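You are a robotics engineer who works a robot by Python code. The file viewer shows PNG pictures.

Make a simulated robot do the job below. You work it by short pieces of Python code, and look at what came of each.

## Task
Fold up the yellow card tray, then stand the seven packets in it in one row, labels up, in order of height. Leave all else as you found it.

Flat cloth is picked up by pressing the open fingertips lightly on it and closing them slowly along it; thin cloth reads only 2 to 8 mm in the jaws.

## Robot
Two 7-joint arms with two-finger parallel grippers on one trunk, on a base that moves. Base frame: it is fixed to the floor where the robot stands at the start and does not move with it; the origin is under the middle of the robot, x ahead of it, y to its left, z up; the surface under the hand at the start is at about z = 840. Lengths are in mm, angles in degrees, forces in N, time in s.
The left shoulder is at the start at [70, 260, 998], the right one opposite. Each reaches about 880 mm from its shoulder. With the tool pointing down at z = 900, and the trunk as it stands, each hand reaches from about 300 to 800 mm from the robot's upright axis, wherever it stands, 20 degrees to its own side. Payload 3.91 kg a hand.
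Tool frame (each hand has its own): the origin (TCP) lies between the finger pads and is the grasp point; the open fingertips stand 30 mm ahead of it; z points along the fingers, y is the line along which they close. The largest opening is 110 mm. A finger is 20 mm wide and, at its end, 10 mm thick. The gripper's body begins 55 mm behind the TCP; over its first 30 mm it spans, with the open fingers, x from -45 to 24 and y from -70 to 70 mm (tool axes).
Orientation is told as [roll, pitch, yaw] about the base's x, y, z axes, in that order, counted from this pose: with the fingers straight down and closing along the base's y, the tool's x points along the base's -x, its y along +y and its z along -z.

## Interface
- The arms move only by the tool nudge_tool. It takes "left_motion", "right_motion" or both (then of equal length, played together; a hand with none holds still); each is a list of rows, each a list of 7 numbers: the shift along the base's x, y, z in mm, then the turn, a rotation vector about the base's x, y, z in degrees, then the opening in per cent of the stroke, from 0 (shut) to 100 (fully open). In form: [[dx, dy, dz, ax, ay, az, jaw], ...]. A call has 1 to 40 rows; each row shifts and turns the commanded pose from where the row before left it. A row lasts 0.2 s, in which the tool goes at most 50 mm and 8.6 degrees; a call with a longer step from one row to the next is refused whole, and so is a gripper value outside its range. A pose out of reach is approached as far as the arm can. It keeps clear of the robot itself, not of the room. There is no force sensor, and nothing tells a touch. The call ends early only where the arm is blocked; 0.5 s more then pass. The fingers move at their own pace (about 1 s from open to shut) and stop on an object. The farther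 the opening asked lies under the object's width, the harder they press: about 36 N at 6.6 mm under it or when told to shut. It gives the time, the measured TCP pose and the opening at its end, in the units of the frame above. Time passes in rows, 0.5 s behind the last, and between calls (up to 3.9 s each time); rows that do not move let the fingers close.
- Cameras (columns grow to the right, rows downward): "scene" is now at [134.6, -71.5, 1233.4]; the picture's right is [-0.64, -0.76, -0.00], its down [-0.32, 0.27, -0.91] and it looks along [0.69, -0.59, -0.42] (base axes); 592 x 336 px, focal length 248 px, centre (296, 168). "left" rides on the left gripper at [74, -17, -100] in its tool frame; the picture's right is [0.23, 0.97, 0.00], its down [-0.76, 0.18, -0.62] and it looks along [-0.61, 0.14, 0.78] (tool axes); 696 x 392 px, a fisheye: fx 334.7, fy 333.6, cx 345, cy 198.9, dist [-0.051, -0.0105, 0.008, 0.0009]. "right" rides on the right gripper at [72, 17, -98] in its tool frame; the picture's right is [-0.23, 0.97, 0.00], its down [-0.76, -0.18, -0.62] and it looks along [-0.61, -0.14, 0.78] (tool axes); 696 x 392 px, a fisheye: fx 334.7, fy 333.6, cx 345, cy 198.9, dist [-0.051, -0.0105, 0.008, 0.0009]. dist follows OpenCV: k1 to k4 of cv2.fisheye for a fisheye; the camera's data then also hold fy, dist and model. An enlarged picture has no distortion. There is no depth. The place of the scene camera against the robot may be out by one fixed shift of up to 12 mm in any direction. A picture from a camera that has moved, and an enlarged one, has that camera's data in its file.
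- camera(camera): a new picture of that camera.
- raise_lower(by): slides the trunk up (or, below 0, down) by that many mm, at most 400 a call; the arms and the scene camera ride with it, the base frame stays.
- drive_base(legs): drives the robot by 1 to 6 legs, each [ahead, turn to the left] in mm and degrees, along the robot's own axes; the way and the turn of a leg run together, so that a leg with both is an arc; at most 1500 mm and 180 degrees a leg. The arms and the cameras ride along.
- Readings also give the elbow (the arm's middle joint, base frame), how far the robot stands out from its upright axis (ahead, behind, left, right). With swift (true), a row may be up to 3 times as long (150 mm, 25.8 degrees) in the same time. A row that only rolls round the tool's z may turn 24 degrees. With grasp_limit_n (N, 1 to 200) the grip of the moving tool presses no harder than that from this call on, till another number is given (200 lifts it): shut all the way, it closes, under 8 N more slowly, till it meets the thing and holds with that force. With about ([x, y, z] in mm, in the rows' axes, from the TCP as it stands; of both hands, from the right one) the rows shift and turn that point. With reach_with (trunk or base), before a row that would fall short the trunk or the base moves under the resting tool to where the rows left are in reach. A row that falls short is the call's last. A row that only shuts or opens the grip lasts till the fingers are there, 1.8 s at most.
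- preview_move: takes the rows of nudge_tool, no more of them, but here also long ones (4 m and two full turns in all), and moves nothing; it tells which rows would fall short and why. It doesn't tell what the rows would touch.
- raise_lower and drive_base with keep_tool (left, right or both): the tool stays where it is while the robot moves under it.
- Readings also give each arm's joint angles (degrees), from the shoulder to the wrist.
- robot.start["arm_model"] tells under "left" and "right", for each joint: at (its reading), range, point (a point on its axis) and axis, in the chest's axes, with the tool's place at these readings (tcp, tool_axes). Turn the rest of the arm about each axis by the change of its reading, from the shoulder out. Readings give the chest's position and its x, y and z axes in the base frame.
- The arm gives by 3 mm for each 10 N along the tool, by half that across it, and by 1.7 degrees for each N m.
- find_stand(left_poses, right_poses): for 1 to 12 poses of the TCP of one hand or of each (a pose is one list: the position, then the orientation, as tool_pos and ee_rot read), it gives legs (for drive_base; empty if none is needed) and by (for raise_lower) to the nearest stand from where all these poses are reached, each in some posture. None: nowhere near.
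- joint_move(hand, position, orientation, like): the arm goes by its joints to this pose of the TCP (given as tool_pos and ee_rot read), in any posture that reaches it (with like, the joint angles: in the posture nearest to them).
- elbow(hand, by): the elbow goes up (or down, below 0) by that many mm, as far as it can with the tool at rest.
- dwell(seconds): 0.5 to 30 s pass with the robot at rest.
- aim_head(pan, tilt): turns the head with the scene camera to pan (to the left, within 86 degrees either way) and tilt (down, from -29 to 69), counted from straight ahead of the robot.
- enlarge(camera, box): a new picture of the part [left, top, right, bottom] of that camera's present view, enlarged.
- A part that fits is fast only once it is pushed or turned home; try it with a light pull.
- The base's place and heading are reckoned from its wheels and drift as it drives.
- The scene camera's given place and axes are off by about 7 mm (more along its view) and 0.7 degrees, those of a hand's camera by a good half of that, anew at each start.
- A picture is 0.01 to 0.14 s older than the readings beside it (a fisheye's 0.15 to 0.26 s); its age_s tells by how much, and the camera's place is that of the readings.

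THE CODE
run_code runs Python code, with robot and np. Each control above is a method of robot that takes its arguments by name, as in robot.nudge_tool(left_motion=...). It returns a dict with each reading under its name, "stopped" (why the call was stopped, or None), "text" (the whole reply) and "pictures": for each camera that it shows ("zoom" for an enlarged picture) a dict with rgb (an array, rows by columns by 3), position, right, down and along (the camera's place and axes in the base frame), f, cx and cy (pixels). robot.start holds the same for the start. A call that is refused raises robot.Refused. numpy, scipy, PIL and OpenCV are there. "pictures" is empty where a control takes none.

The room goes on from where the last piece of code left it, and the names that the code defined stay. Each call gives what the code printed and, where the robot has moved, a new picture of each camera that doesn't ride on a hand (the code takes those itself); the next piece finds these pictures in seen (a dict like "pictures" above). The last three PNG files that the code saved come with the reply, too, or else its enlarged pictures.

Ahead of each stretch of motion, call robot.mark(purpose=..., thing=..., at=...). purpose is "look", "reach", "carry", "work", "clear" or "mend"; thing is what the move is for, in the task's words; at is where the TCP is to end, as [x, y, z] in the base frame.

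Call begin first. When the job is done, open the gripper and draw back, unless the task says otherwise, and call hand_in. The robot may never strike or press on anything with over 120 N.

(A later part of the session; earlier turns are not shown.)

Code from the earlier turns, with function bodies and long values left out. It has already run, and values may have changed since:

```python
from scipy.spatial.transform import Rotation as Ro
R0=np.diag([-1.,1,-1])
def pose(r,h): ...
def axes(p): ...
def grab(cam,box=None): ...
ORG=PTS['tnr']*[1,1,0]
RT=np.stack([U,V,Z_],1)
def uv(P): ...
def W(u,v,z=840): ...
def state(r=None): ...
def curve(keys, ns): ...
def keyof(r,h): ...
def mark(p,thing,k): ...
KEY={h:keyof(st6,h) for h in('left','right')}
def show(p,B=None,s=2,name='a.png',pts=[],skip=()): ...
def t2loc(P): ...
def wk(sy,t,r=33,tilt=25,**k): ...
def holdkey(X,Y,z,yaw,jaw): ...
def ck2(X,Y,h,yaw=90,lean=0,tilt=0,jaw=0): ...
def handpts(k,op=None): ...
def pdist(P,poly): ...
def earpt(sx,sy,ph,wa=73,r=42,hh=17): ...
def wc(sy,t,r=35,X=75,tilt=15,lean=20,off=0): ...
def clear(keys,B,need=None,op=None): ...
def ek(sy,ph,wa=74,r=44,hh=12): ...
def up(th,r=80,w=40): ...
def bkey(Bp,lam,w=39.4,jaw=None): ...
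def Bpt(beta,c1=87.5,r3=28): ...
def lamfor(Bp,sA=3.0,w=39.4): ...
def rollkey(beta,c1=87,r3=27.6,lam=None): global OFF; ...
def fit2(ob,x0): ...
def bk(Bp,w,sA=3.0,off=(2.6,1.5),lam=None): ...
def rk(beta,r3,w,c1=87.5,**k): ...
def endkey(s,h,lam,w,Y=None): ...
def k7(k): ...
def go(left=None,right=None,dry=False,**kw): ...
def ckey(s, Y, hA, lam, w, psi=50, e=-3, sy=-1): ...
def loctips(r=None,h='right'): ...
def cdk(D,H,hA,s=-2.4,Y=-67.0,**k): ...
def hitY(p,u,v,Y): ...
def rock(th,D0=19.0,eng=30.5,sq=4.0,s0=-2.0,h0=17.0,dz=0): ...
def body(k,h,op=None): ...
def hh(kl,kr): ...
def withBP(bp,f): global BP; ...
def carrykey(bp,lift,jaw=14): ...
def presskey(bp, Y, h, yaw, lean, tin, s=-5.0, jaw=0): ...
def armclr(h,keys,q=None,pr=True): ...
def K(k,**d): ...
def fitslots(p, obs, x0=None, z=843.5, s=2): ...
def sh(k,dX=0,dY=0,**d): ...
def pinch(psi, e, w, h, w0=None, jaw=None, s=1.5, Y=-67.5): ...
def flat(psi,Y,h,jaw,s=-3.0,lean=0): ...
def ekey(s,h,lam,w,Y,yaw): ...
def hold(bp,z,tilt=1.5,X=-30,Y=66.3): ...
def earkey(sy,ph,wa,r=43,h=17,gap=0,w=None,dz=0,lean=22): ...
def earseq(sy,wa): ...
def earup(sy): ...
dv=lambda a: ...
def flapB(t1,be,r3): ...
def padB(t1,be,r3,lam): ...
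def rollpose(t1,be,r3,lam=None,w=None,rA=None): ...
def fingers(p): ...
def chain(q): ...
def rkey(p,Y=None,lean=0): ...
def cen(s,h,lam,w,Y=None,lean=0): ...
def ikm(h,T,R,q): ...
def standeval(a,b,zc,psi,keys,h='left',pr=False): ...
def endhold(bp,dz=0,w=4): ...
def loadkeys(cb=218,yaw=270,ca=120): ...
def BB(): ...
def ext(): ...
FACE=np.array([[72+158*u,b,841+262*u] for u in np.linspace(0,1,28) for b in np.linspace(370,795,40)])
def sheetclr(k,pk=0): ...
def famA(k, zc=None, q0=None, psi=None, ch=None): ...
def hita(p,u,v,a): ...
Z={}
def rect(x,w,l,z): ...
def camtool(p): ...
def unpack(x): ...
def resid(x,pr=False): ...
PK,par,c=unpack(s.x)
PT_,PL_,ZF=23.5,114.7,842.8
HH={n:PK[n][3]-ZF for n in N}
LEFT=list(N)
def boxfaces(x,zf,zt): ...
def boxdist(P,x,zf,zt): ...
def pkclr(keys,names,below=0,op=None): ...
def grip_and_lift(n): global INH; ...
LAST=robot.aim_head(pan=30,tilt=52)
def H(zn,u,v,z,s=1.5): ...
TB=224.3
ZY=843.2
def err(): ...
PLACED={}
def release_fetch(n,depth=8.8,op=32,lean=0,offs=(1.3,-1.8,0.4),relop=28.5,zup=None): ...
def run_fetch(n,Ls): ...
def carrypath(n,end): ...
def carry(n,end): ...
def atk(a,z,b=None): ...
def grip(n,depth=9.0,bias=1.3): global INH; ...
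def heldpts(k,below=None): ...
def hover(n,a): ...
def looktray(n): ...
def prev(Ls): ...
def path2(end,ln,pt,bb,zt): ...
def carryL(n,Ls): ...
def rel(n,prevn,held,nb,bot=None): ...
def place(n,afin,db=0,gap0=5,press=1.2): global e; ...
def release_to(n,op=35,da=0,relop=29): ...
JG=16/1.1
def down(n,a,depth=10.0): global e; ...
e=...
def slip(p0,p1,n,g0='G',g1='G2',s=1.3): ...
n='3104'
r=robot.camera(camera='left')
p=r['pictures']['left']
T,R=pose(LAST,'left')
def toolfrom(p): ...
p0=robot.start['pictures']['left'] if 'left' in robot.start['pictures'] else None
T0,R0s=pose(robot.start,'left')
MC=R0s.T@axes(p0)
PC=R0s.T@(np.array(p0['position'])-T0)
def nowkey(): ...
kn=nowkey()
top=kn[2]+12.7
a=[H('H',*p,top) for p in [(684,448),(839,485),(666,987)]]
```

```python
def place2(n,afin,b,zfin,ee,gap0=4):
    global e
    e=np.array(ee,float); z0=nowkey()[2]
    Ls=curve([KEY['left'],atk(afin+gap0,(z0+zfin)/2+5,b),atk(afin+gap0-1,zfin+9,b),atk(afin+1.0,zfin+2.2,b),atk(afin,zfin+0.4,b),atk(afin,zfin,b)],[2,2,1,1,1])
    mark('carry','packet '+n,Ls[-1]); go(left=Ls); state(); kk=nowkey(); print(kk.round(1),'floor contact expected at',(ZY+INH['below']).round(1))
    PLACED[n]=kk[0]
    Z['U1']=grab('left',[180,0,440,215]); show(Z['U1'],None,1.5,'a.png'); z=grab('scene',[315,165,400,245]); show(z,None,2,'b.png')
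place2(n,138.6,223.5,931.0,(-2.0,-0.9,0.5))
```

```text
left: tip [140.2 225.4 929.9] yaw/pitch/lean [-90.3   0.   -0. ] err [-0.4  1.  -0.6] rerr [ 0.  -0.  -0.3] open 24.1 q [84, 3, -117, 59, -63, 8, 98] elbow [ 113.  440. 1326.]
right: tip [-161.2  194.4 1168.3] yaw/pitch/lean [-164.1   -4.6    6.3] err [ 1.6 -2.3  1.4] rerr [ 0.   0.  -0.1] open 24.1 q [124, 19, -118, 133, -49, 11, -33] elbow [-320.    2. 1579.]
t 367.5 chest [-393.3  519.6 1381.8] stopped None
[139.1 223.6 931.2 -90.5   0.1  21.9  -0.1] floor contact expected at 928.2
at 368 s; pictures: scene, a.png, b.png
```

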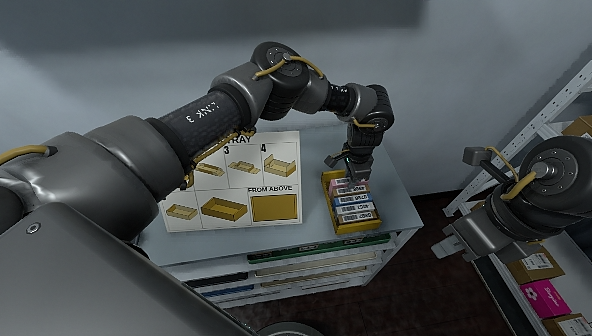

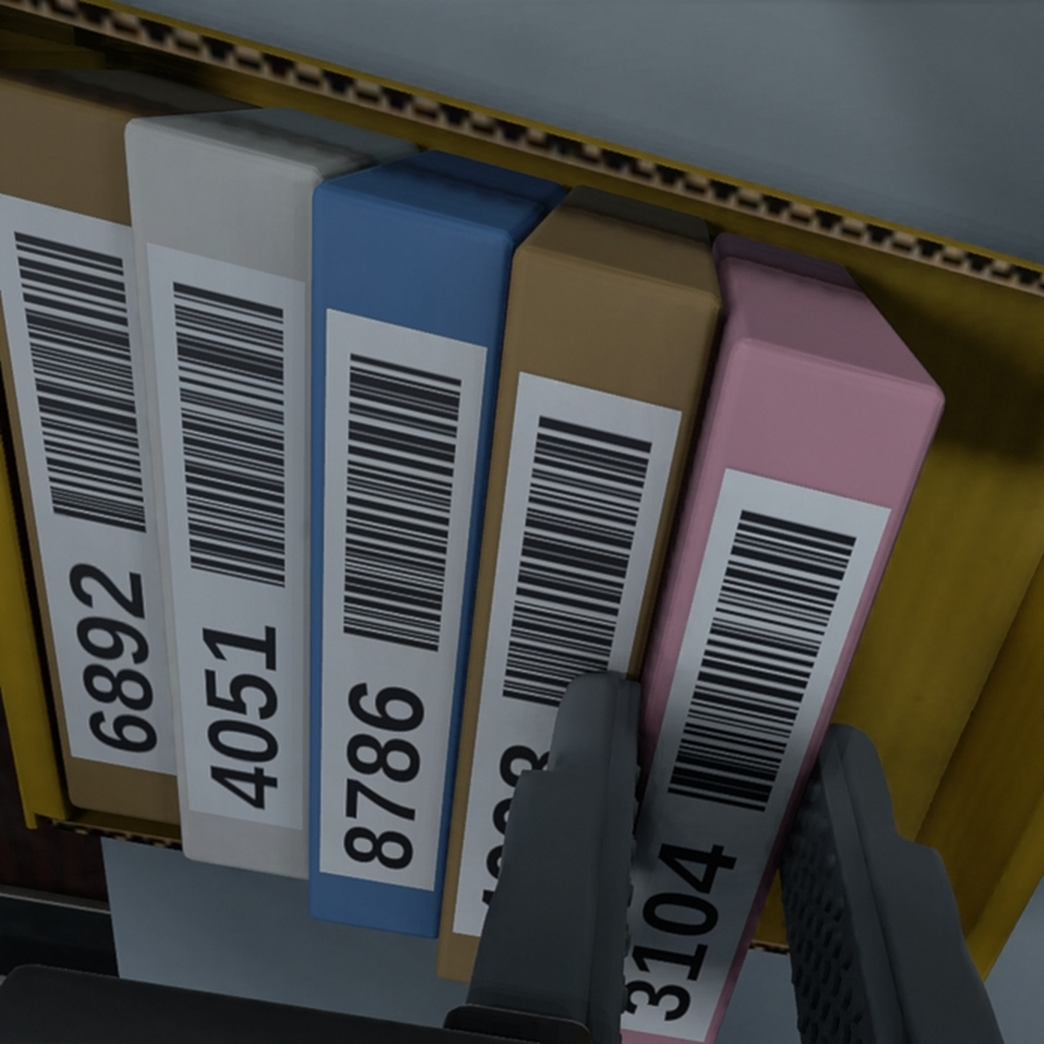

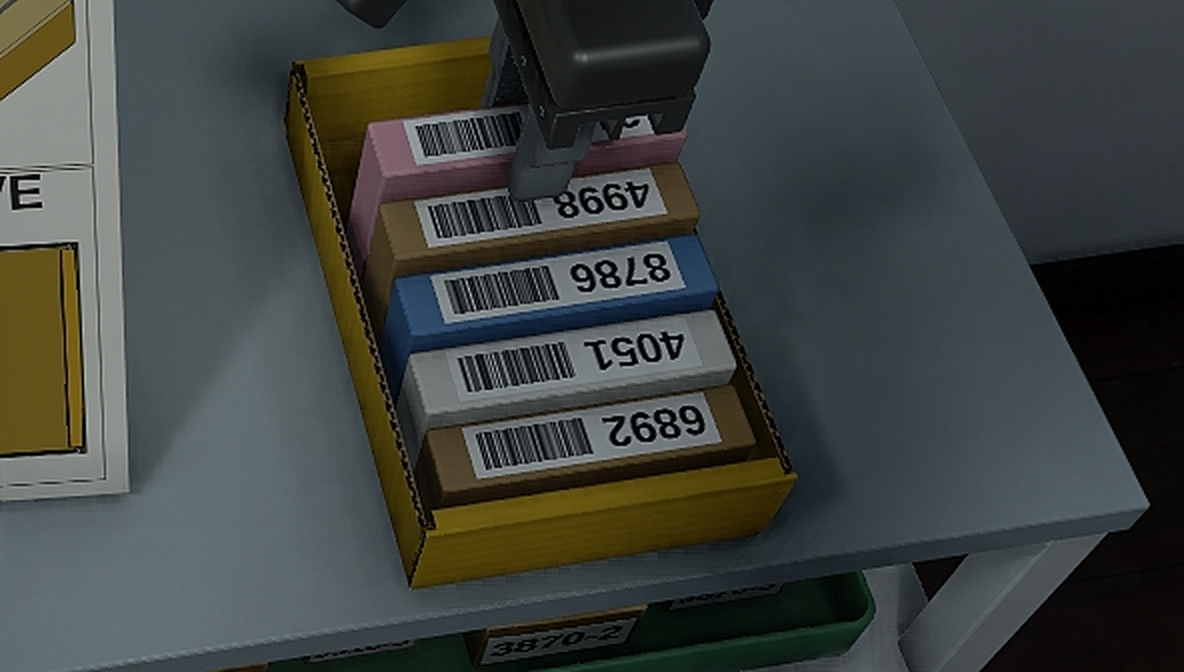

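```python
for z in(944,941.2): print(z,[H('U1',*p,z) for p in[(726,468),(891,509),(704,1041)]])
print([H('U1',*p,930.2) for p in[(521,372),(682,411),(453,932)]])
print([H('U1',*p,919.2) for p in[(328,309),(487,348),(320,872)]])
```

```text
944 [array([130.9, 270.6, 944. ]), array([150.4, 270.5, 944. ]), array([150.2, 181.4, 944. ])]
941.2 [array([131.2, 269.8, 941.2]), array([151.1, 269.7, 941.2]), array([151. , 178.6, 941.2])]
[array([106.1, 272. , 930.2]), array([125.5, 272.1, 930.2]), array([106.2, 183.8, 930.2])]
[array([ 81.2, 271.1, 919.2]), array([100.7, 271.2, 919.2]), array([ 81.4, 182.7, 919.2])]
at 368 s; pictures: none, as the robot has not moved
```

```python
n='7839'; release_to(n,op=38,da=-0.5,relop=28); print(nowkey())
```

```text
sheet 42 packets [95, 71, 57, 51, 57, 79, 91, 65, 43, 26, 19, 14] rows 31
left: tip [346.2 971.5 962.9] yaw/pitch/lean [-90.4   0.   -0.1] err [0.8 0.6 0. ] rerr [-0.1  0.  -0. ] open 37.7 q [69, 78, -102, 40, -64, 22, 6] elbow [ 130.  898. 1339.]
right: tip [-160.9  194.4 1168.3] yaw/pitch/lean [-164.1   -4.6    6.2] err [ 1.9 -2.2  1.4] rerr [-0.1 -0.  -0.1] open 24.1 q [124, 19, -118, 133, -49, 10, -33] elbow [-318.    0. 1578.]
t 374.5 chest [-391.6  518.3 1386. ] stopped None
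[0.8 0.5 0. ]
[345.8 968.8 963.4 -90.6  -0.   34.3   0. ]
at 374 s; pictures: scene, a.png, b.png
```

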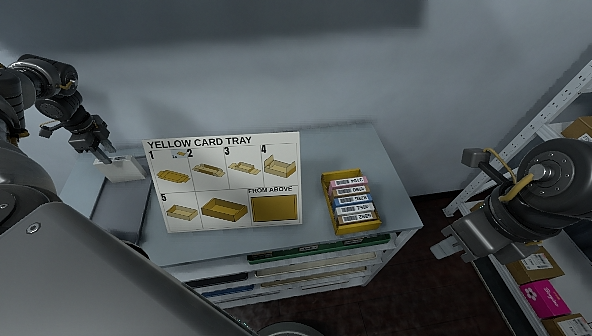

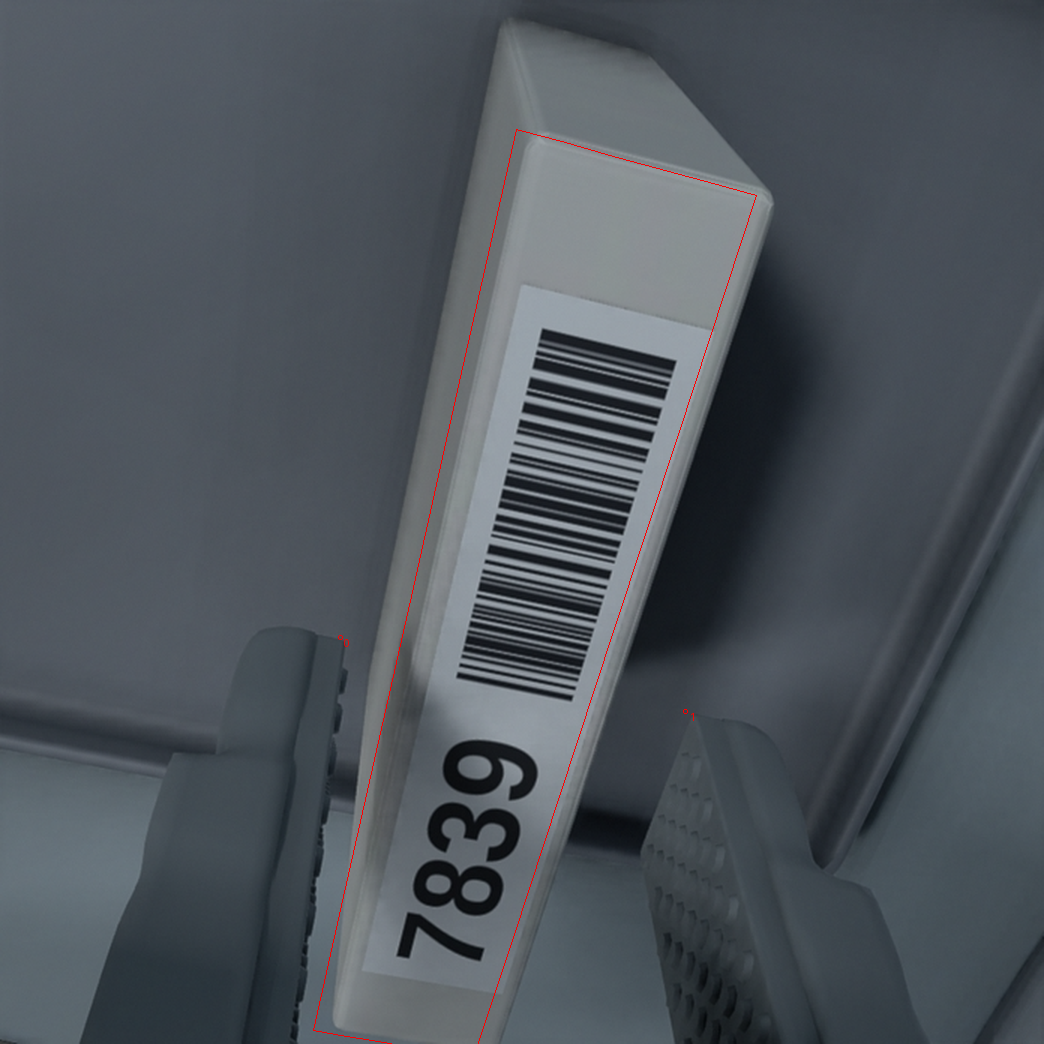

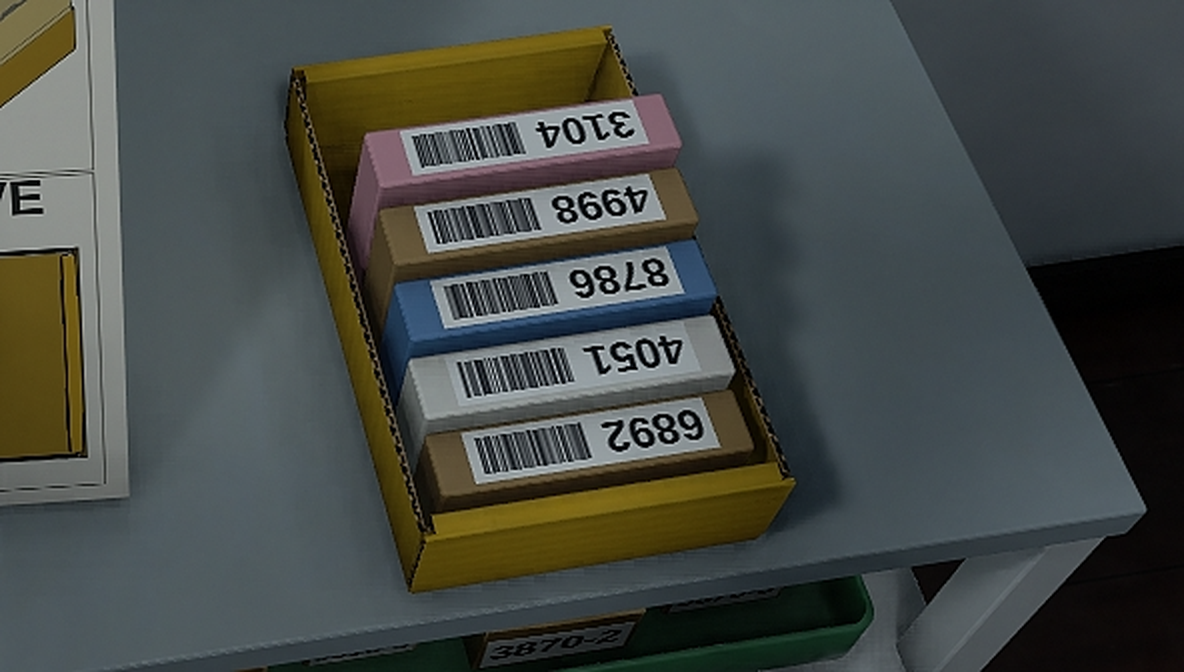

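```python
PK[n][0]=347.6
e=(keyof(LAST,'left')[:3]+nowkey()[:3])/2-KEY['left'][:3]; e[[0,1,2]]=e; print(e)
x=PK[n]; a=347.2; b=x[1]; dep=12.8
kf=atk(a,x[3]-dep,b)
Ls=curve([KEY['left'],atk(a,955,b),atk(a,x[3]-dep+6,b),kf],[1,1,1])
mark('reach','packet '+n,kf); go(left=Ls+[K(kf,jaw=JG),K(kf,jaw=JG)])
def held(n):
    global INH
    k1=keyof(LAST,'left'); k2=nowkey(); kk=(k1+k2)/2; print(k1.round(1),k2.round(1))
    T,R=pose(LAST,'left'); x=np.array([k1[0]-(PK[n][1]-k1[1])*np.tan(np.radians(PK[n][2])),PK[n][1],PK[n][2]])
    t=np.radians(x[2]); ea=np.array([np.cos(t),np.sin(t)]); eb=np.array([-np.sin(t),np.cos(t)])
    P=np.array([W(*(x[:2]+u*ea+v*eb),z) for v in np.linspace(-57.3,57.3,9) for u in(-11.75,11.75) for z in np.linspace(ZF,PK[n][3],6)])
    INH=dict(below=kk[2]-ZF,db=(PK[n][1]-kk[1])/np.cos(t),op=LAST['left_opening'],lean=KEY['left'][4],pts=(P-T)@R); print(n,'gripped',{a:b for a,b in INH.items() if a!='pts'},'depth',PK[n][3]-kk[2]); LEFT.remove(n)
held(n)
end=hover(n,PLACED['3104']+23.6+7); end[2]+=3; print(end)
Ls=carrypath(n,end); print(prev(Ls))
Z['G']=grab('left',[275,70,455,240]); show(Z['G'],None,1.3,'a.png')
```

```text
[ 0.6 -0.8  0.3]
[347.4 972.4 936.6 -90.4  -0.1  21.9   0. ] [347.9 969.7 938.1 -90.6   0.   21.9   0.1]
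7839 gripped {'below': np.float64(94.52794185295784), 'db': np.float64(0.9542122817438992), 'op': 24.1, 'lean': np.float64(0.0)} depth 13.53751785912516
[ 169.7  223.3 1052.4  270.     0.    14.5    0. ]
OK
at 376 s; pictures: scene, a.png
```

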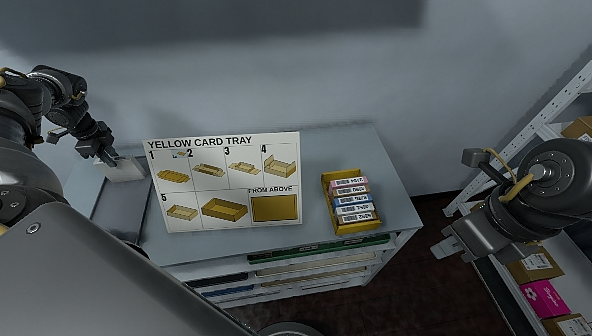

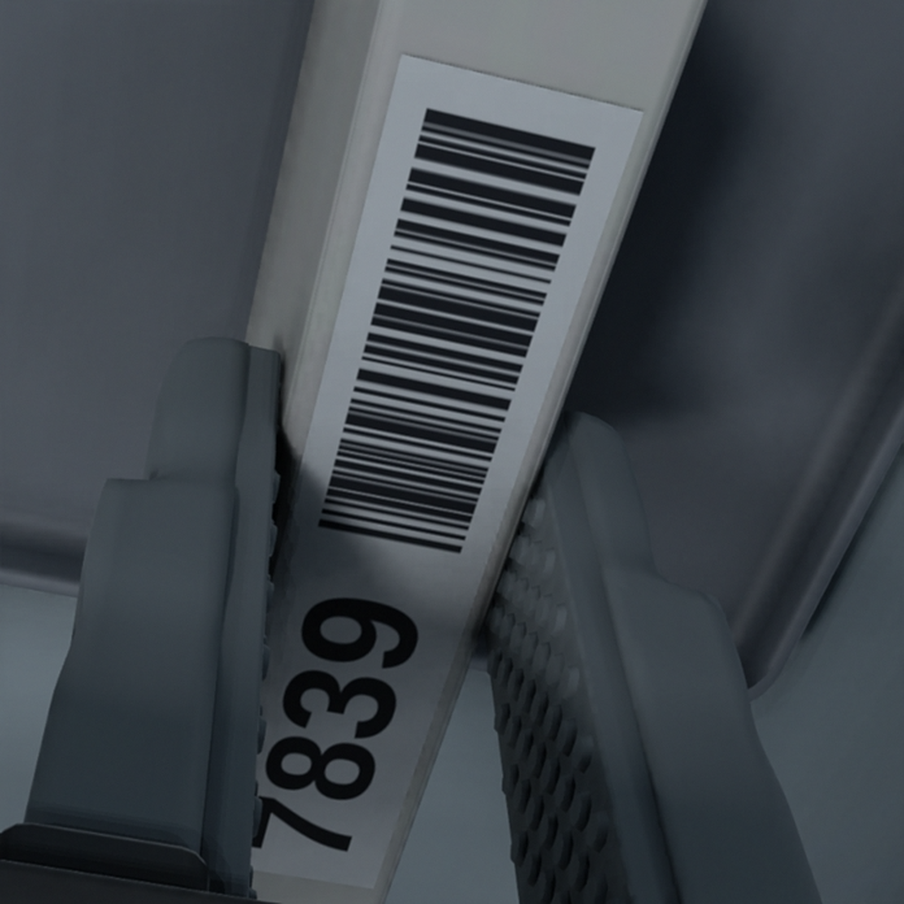

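```python
carryL(n,Ls); print(nowkey()); looktray(n); Z['G2']=grab('left',[275,70,455,240]); show(Z['G2'],None,1.3,'c.png')
```

```text
sheet 33 36 packets [181, 187, 196, 200, 183, 144, 106, 76, 51, 30, 24, 22, 32, 57, 91, 127, 166, 205] placed [84, 56, 36, 29, 17, 17, 19]
left: tip [ 168.6  223.8 1053.5] yaw/pitch/lean [-90.3   0.   -0.3] err [-1.1  0.6  1.1] rerr [-0.3  0.  -0.3] open 24.1 q [97, 6, -116, 64, -70, 17, 98] elbow [ 128.  449. 1416.]
right: tip [-161.6  195.  1168.6] yaw/pitch/lean [-164.1   -4.6    6.2] err [ 1.2 -1.6  1.7] rerr [-0.1 -0.  -0.1] open 24.1 q [124, 19, -118, 133, -49, 11, -33] elbow [-318.    3. 1578.]
t 383.1 chest [-392.8  519.1 1382.5] stopped None
[-1.1  0.4  1.1]
[ 169.6  221.1 1054.1  -90.4   -0.3   21.9   -0.1]
at 383 s; pictures: scene, a.png, b.png, c.png
```

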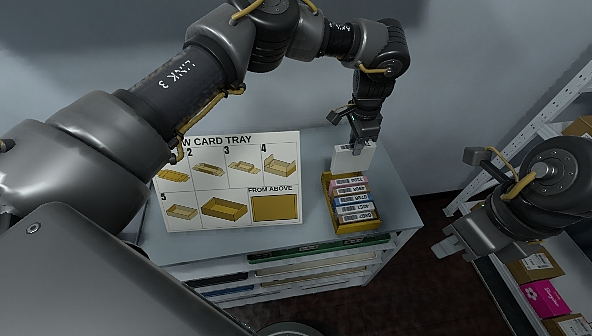

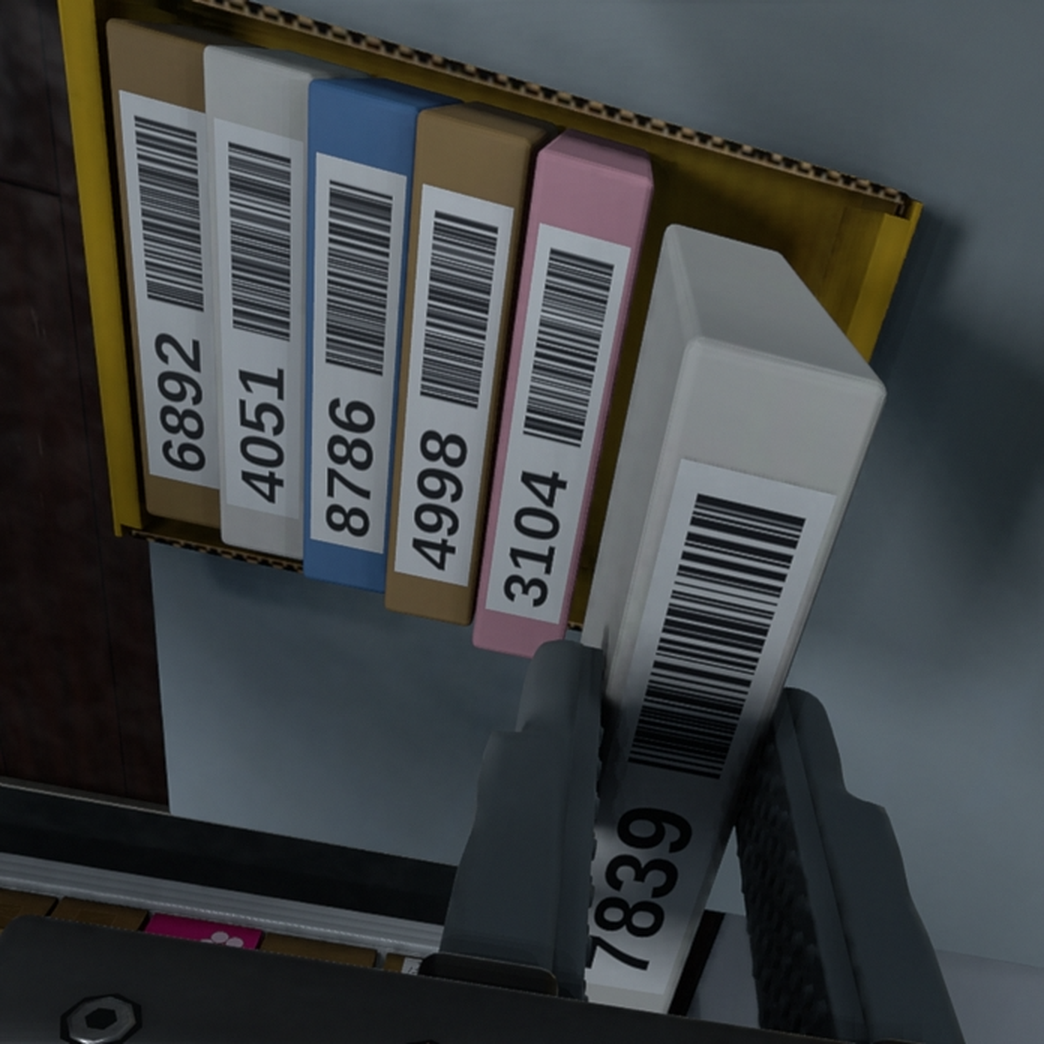

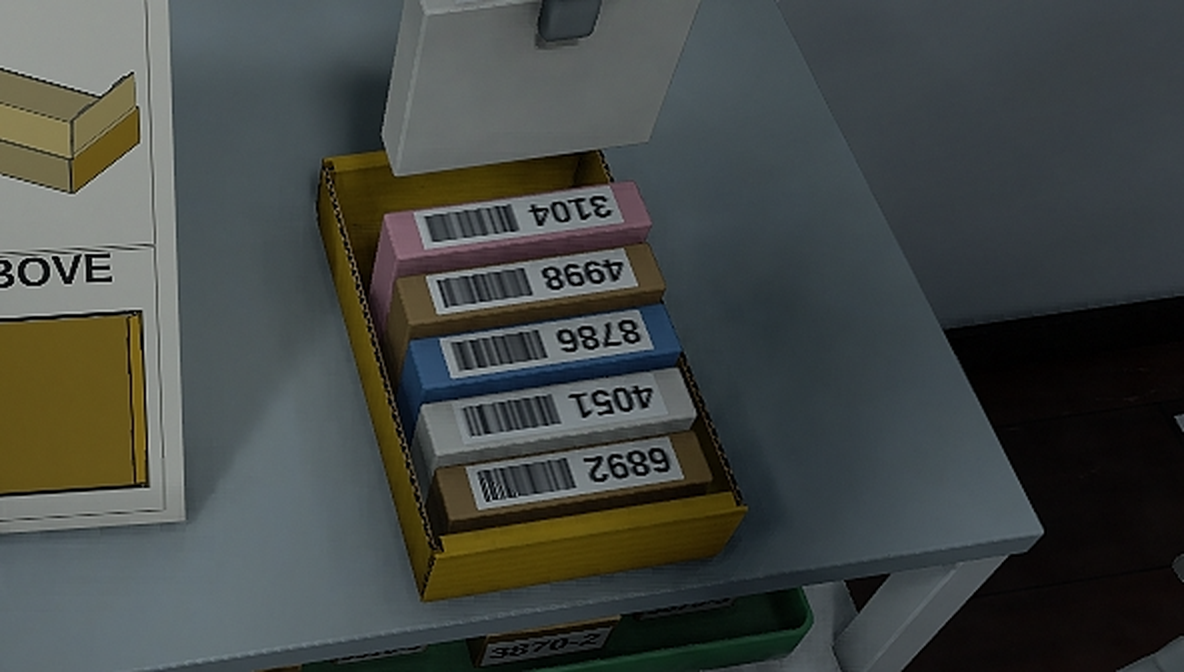

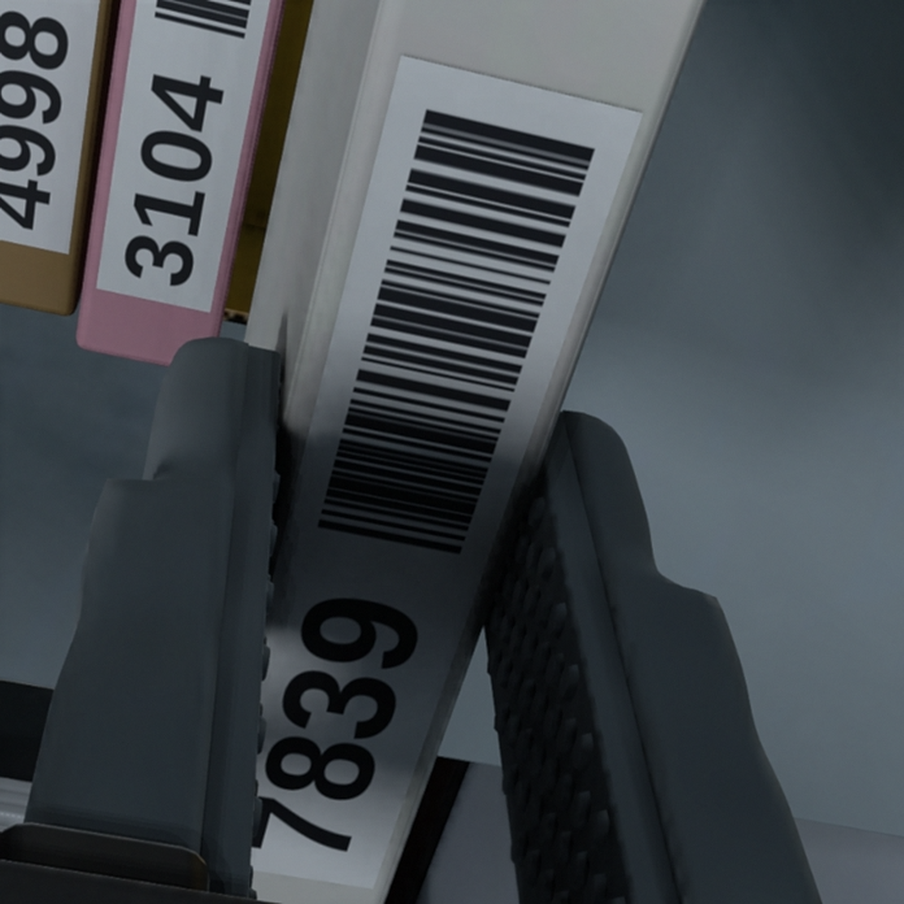

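```python
kn=nowkey(); top=kn[2]+13.2
a=[H('H',*p,top) for p in [(681,460),(835,495),(664,993)]]; b=[H('H',*p,941.2) for p in[(540,224),(631,248),(487,608),(559,624)]]
print(a,'\n',b,'bottom',H('H',669,224,top-109),H('H',778,252,top-109))
print('4998',[H('H',*p,930.2) for p in[(423,183),(514,207),(394,570),(468,587)]])
print('far wall inner top',H('H',884,212,892),'outer',H('H',921,204,892),'side',H('H',600,105,892),H('H',290,566,892))
```

```text
[array([ 161.2,  266.7, 1067.3]), array([ 180.4,  267. , 1067.3]), array([ 181.1,  177.5, 1067.3])] 
 [array([133.7, 270.7, 941.2]), array([153.4, 270.8, 941.2]), array([133.9, 181.9, 941.2]), array([153.5, 181.7, 941.2])] bottom [159.4 278.6 958.3] [181.9 278.9 958.3]
4998 [array([107.2, 271. , 930.2]), array([127. , 271.1, 930.2]), array([107.2, 181.8, 930.2]), array([127.4, 181.5, 930.2])]
far wall inner top [215.  286.9 892. ] outer [223.5 290.6 892. ] side [140.9 291.5 892. ] [ 69.6 158.1 892. ]
at 383 s; pictures: none, as the robot has not moved
```

```python
place2(n,166.1,226.8,941.3,(0,0,0),gap0=4)
```

```text
left: tip [166.2 228.  941.6] yaw/pitch/lean [-90.3  -0.1  -0.2] err [0.1 1.3 0.3] rerr [-0.2 -0.1 -0.3] open 24.1 q [85, 4, -118, 56, -63, 11, 95] elbow [ 116.  443. 1337.]
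right: tip [-161.5  193.9 1167.9] yaw/pitch/lean [-164.1   -4.6    6.3] err [ 1.2 -2.8  1. ] rerr [ 0.   0.  -0.1] open 24.1 q [124, 19, -118, 133, -49, 11, -33] elbow [-318.    4. 1579.]
t 384.7 chest [-393.   519.  1382.7] stopped None
[165.3 224.  941.1 -90.4  -0.2  21.9  -0.3] floor contact expected at 937.7
at 385 s; pictures: scene, a.png, b.png
```

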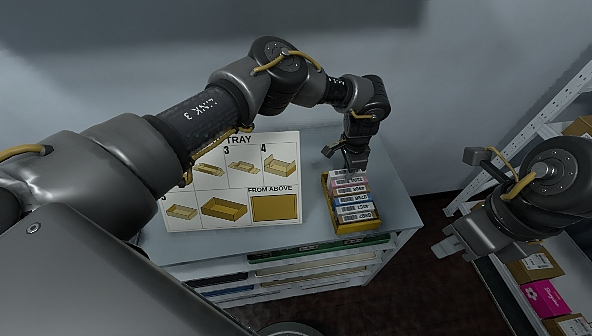

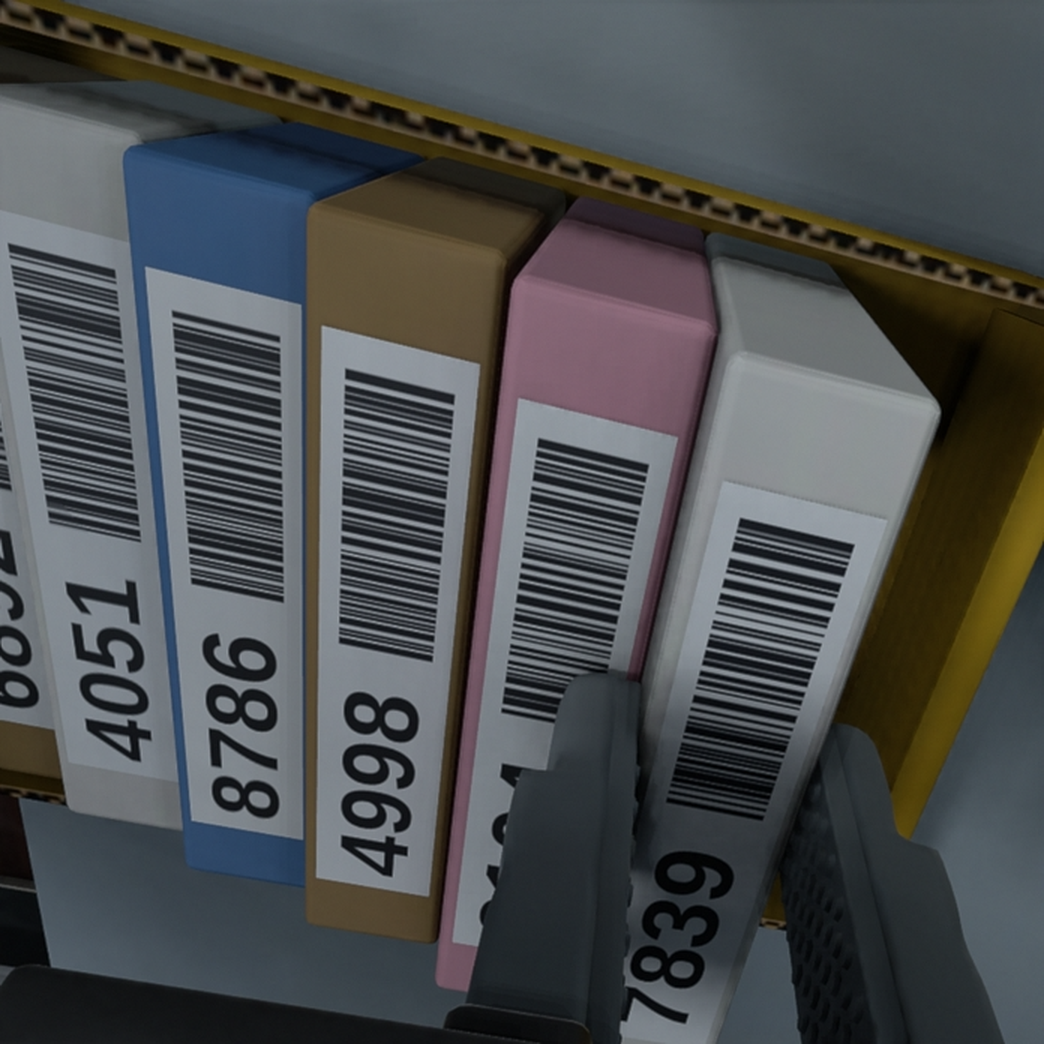

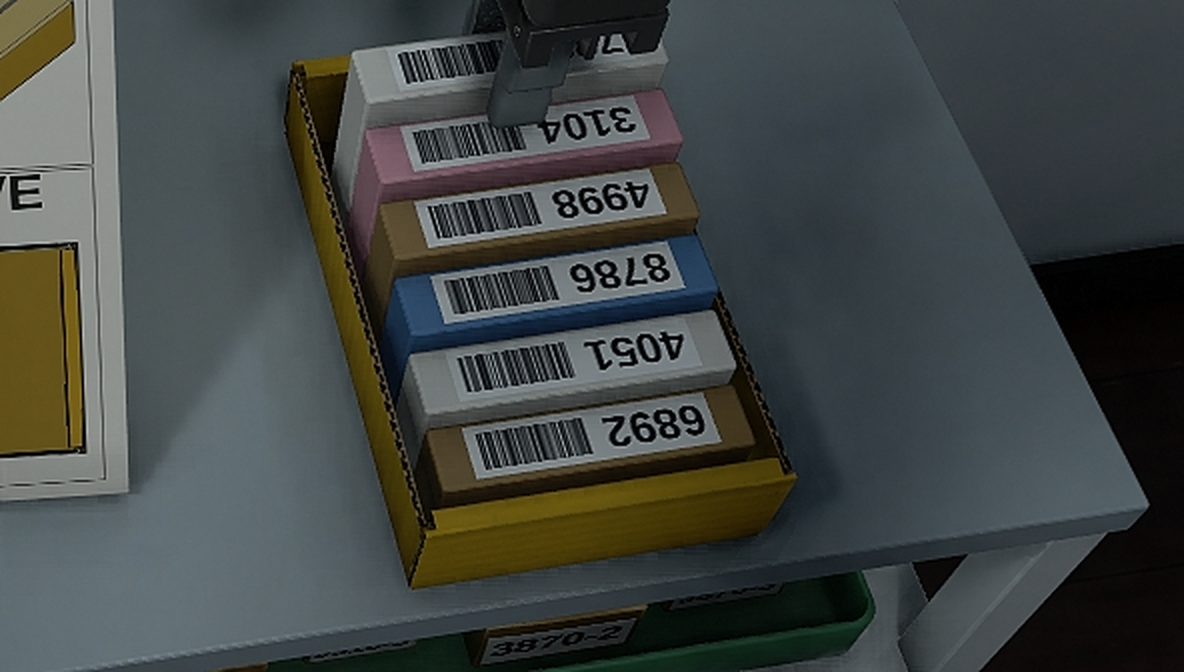

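```python
n='5945'; release_to(n,op=40,da=-1.0,relop=28); print(nowkey())
```

```text
sheet 35 packets [287, 247, 208, 168, 130, 97, 71, 52, 42, 34, 24, 14] rows 26
left: tip [ 84.8 970.5 973.2] yaw/pitch/lean [-103.5    0.    -0. ] err [-0.5  0.3 -1. ] rerr [-0.   0.   0.1] open 40.0 q [77, 120, -114, 111, -55, -6, 13] elbow [ -87. 1051. 1405.]
right: tip [-161.3  195.1 1169.2] yaw/pitch/lean [-164.1   -4.6    6.2] err [ 1.5 -1.5  2.3] rerr [-0.1 -0.  -0.1] open 24.1 q [124, 19, -118, 133, -49, 11, -33] elbow [-320.    4. 1578.]
t 391.1 chest [-393.7  519.2 1382.6] stopped None
[-0.5  0.3 -1. ]
[  84.   968.5  974.2 -103.7    0.1   36.4    0. ]
at 391 s; pictures: scene, a.png, b.png
```

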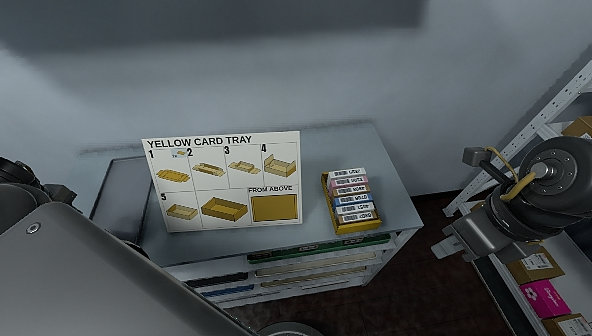

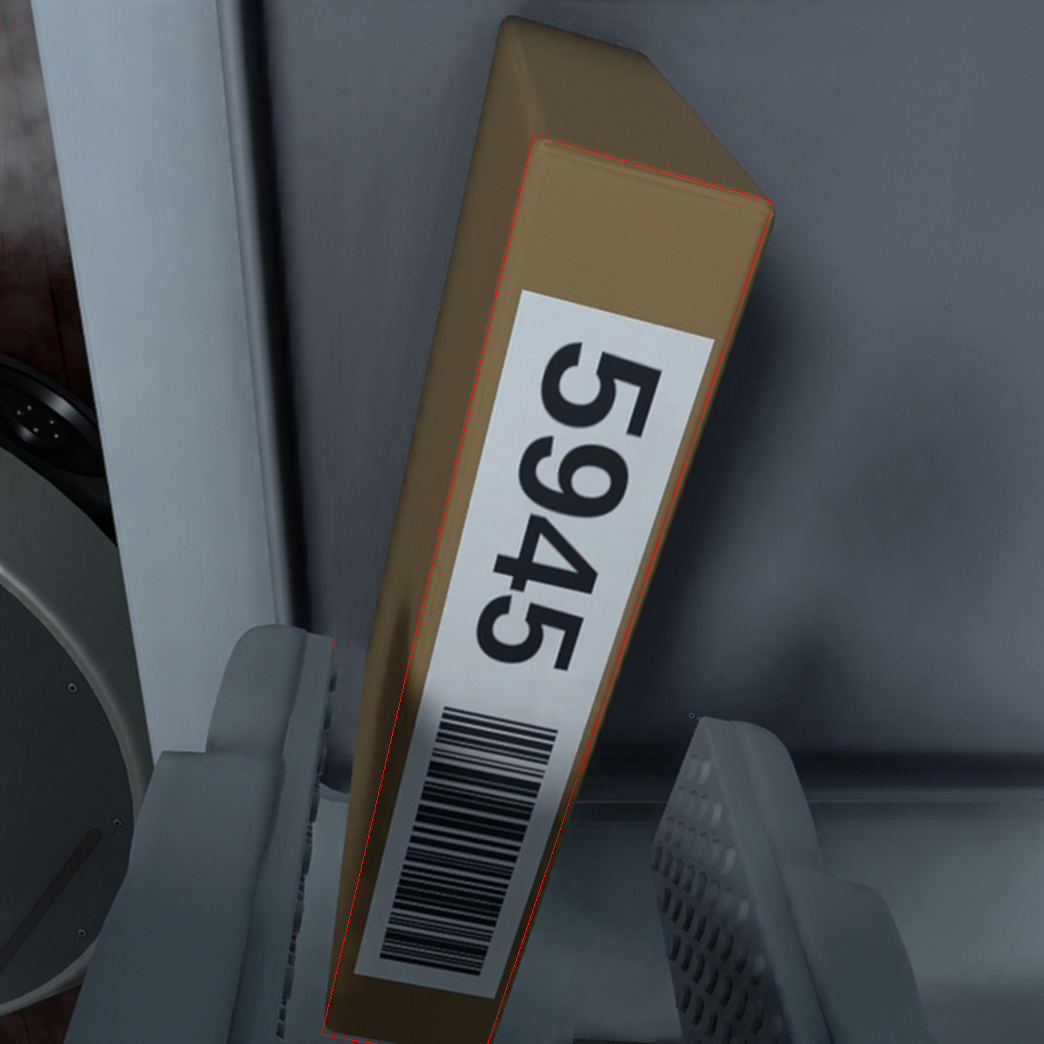

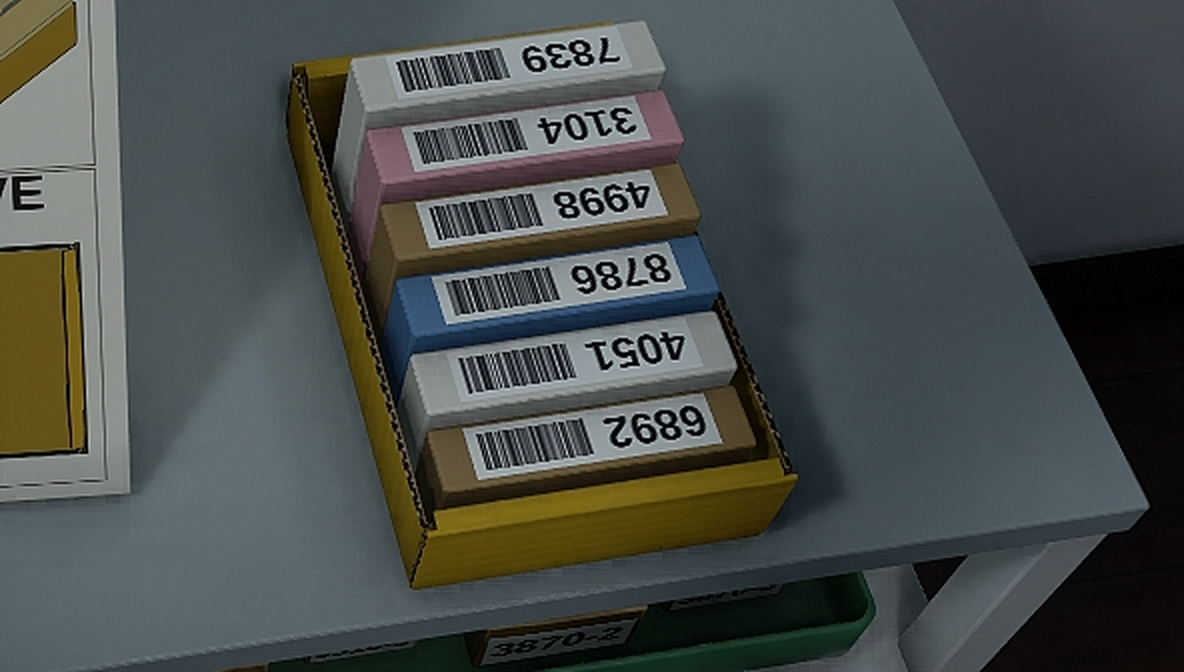

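```python
e=(keyof(LAST,'left')[:3]+nowkey()[:3])/2-KEY['left'][:3]; print(e)
x=PK[n]; a=85.8; b=x[1]-0.5; dep=12.6
kf=atk(a,x[3]-dep,b)
Ls=curve([KEY['left'],atk(a,966,b),atk(a,x[3]-dep+6,b),kf],[1,1,1])
mark('reach','packet '+n,kf); go(left=Ls+[K(kf,jaw=JG),K(kf,jaw=JG)])
held(n)
Z['G']=grab('left',[275,70,455,240]); show(Z['G'],None,1.3,'a.png')
end=hover(n,PLACED['7839']+23.6+5.5); end[2]+=3; print(end)
Ls=carrypath(n,end); print(prev(Ls))
def chk(Ls):
    sc=[sheetclr(k,INH['below']) for k in Ls]
    tc=[round(min([boxdist(heldpts(k),np.array([PLACED[m],TB,0]),ZY,ZY+HH[m]) for m in PLACED])) for k in Ls[-9:]]
    hs=[round(np.linalg.norm(((heldpts(k)-ORG)@RT)[:,None]-FACE[None,::3],axis=2).min()) for k in Ls]
    print(sc,'\n',hs,'\n',tc,'\n',[round(float(((heldpts(k)-ORG)@RT)[:,2].min())) for k in Ls])
chk(Ls); print(np.array(Ls).round(0))
```

```text
[-0.9 -0.7 -0.5]
[  86.2  972.1  950.9 -103.5    0.1   21.9   -0. ] [  85.4  970.   949.7 -103.6    0.1   21.9   -0.1]
5945 gripped {'below': np.float64(107.50383368579264), 'db': np.float64(0.15752433953476325), 'op': 24.1, 'lean': np.float64(0.0)} depth 11.868813769917324
[ 194.4  224.1 1075.8  270.     0.    14.5    0. ]
OK
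[117, 117, 118, 110, 90, 70, 62, 66, 68, 69, 70, 72, 72, 74, 77, 81, 84, 84, 79, 68, 52, 31, 34, 61, 88] 
 [117, 117, 118, 110, 90, 70, 64, 67, 68, 69, 70, 72, 73, 74, 78, 82, 84, 84, 79, 68, 51, 32, 36, 63, 90] 
 [152, 119, 88, 62, 42, 31, 21, 16, 17] 
 [850, 865, 882, 895, 908, 919, 928, 931, 931, 930, 929, 927, 927, 931, 940, 950, 959, 963, 964, 964, 965, 966, 966, 967, 968]
[[  87.  971.  958.  256.    0.   15.   -0.]
 [  87.  971.  973.  256.    0.   15.   -0.]
 [  87.  971.  990.  256.    0.   15.   -0.]
 [  85.  963. 1005.  258.   -1.   15.    1.]
 [  82.  943. 1020.  261.   -3.   15.    4.]
 [  77.  914. 1033.  265.   -5.   15.    7.]
 [  72.  882. 1043.  269.   -7.   15.   10.]
 [  68.  850. 1047.  270.   -8.   15.   12.]
 [  64.  818. 1046.  270.   -8.   15.   13.]
 [  61.  781. 1045.  270.   -8.   15.   13.]
 [  57.  741. 1043.  270.   -8.   15.   14.]
 [  55.  701. 1042.  270.   -8.   15.   14.]
 [  54.  660. 1042.  270.   -8.   15.   14.]
 [  54.  619. 1045.  270.   -8.   15.   14.]
 [  54.  575. 1054.  270.   -7.   15.   13.]
 [  54.  531. 1064.  270.   -6.   15.   12.]
 [  55.  489. 1072.  270.   -5.   15.   11.]
 [  55.  450. 1076.  270.   -4.   15.   10.]
 [  59.  414. 1076.  270.   -3.   15.    9.]
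 [  70.  379. 1076.  270.   -3.   15.    8.]
 [  87.  345. 1076.  270.   -2.   15.    6.]
 [ 109.  312. 1076.  270.   -2.   15.    5.]
 [ 135.  281. 1076.  270.   -1.   15.    3.]
 [ 164.  252. 1076.  270.   -0.   15.    2.]
 [ 194.  224. 1076.  270.   -0.   15.    0.]]
at 393 s; pictures: scene, a.png
```

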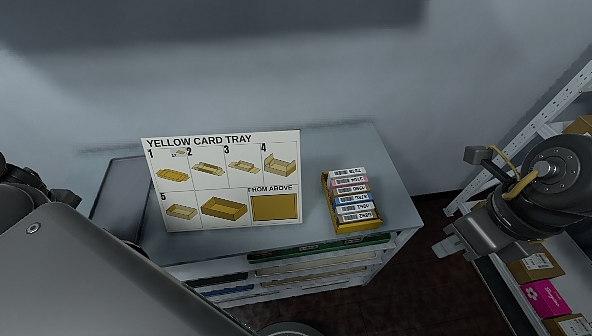

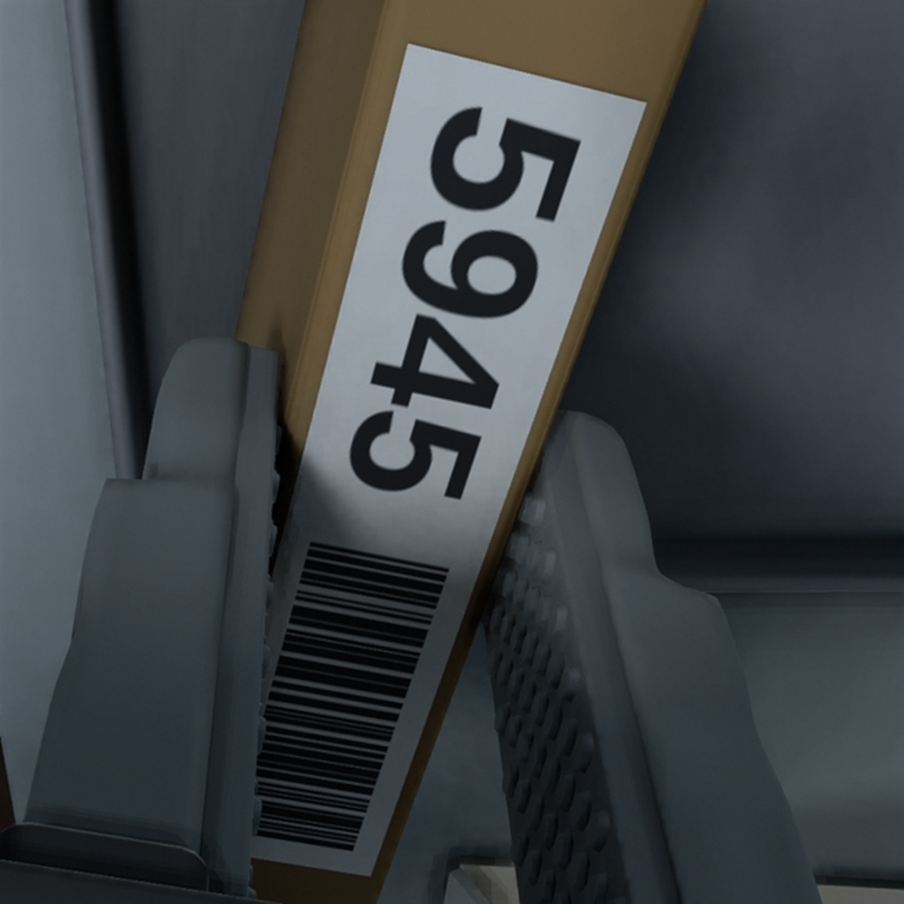

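```python
k=KEY['left'].copy(); end=K(end,z=1079,b=225.5)
way=[k,K(k,dz=8),K(k,z=990),np.array([68,850,1047,270,-8,JG,12]),np.array([54,660,1044,270,-8,JG,14]),np.array([55,450,1076,270,-4,JG,10]),np.array([105,280,1080,270,-1,JG,4]),end]
Ls=curve(way,[1,2,5,5,5,5,4]); chk(Ls); p=prev(Ls); print(p)
assert p=='OK'
carryL(n,Ls); print(nowkey()); looktray(n); Z['G2']=grab('left',[275,70,455,240]); show(Z['G2'],None,1.3,'c.png')
```

```text
[117, 117, 118, 110, 90, 70, 63, 67, 68, 69, 71, 73, 74, 75, 78, 81, 84, 84, 81, 73, 62, 50, 49, 55, 67, 79, 87] 
 [117, 117, 118, 110, 90, 70, 64, 68, 69, 70, 71, 73, 74, 75, 78, 82, 84, 85, 81, 73, 62, 52, 50, 57, 70, 81, 88] 
 [88, 62, 50, 43, 35, 30, 20, 20, 20] 
 [850, 865, 882, 895, 908, 920, 928, 932, 932, 931, 930, 930, 929, 933, 941, 950, 959, 964, 966, 967, 969, 970, 970, 971, 971, 971, 971]
OK
sheet 49 50 packets [99] placed [50, 43, 35, 30, 20, 20, 20]
left: tip [ 195.2  226.8 1079.9] yaw/pitch/lean [-90.3  -0.1  -0.2] err [0.7 1.4 0.9] rerr [-0.2 -0.1 -0.3] open 24.1 q [101, 6, -120, 61, -69, 23, 96] elbow [ 121.  452. 1434.]
right: tip [-161.2  195.4 1168.3] yaw/pitch/lean [-164.1   -4.6    6.3] err [ 1.6 -1.3  1.4] rerr [ 0.   0.  -0.1] open 24.1 q [125, 19, -118, 133, -49, 12, -32] elbow [-322.   -0. 1575.]
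t 398.8 chest [-393.4  518.9 1378.7] stopped None
[0.7 1.3 0.9]
[ 195.   224.1 1079.8  -90.4   -0.3   21.9   -0.2]
at 399 s; pictures: scene, a.png, b.png, c.png
```

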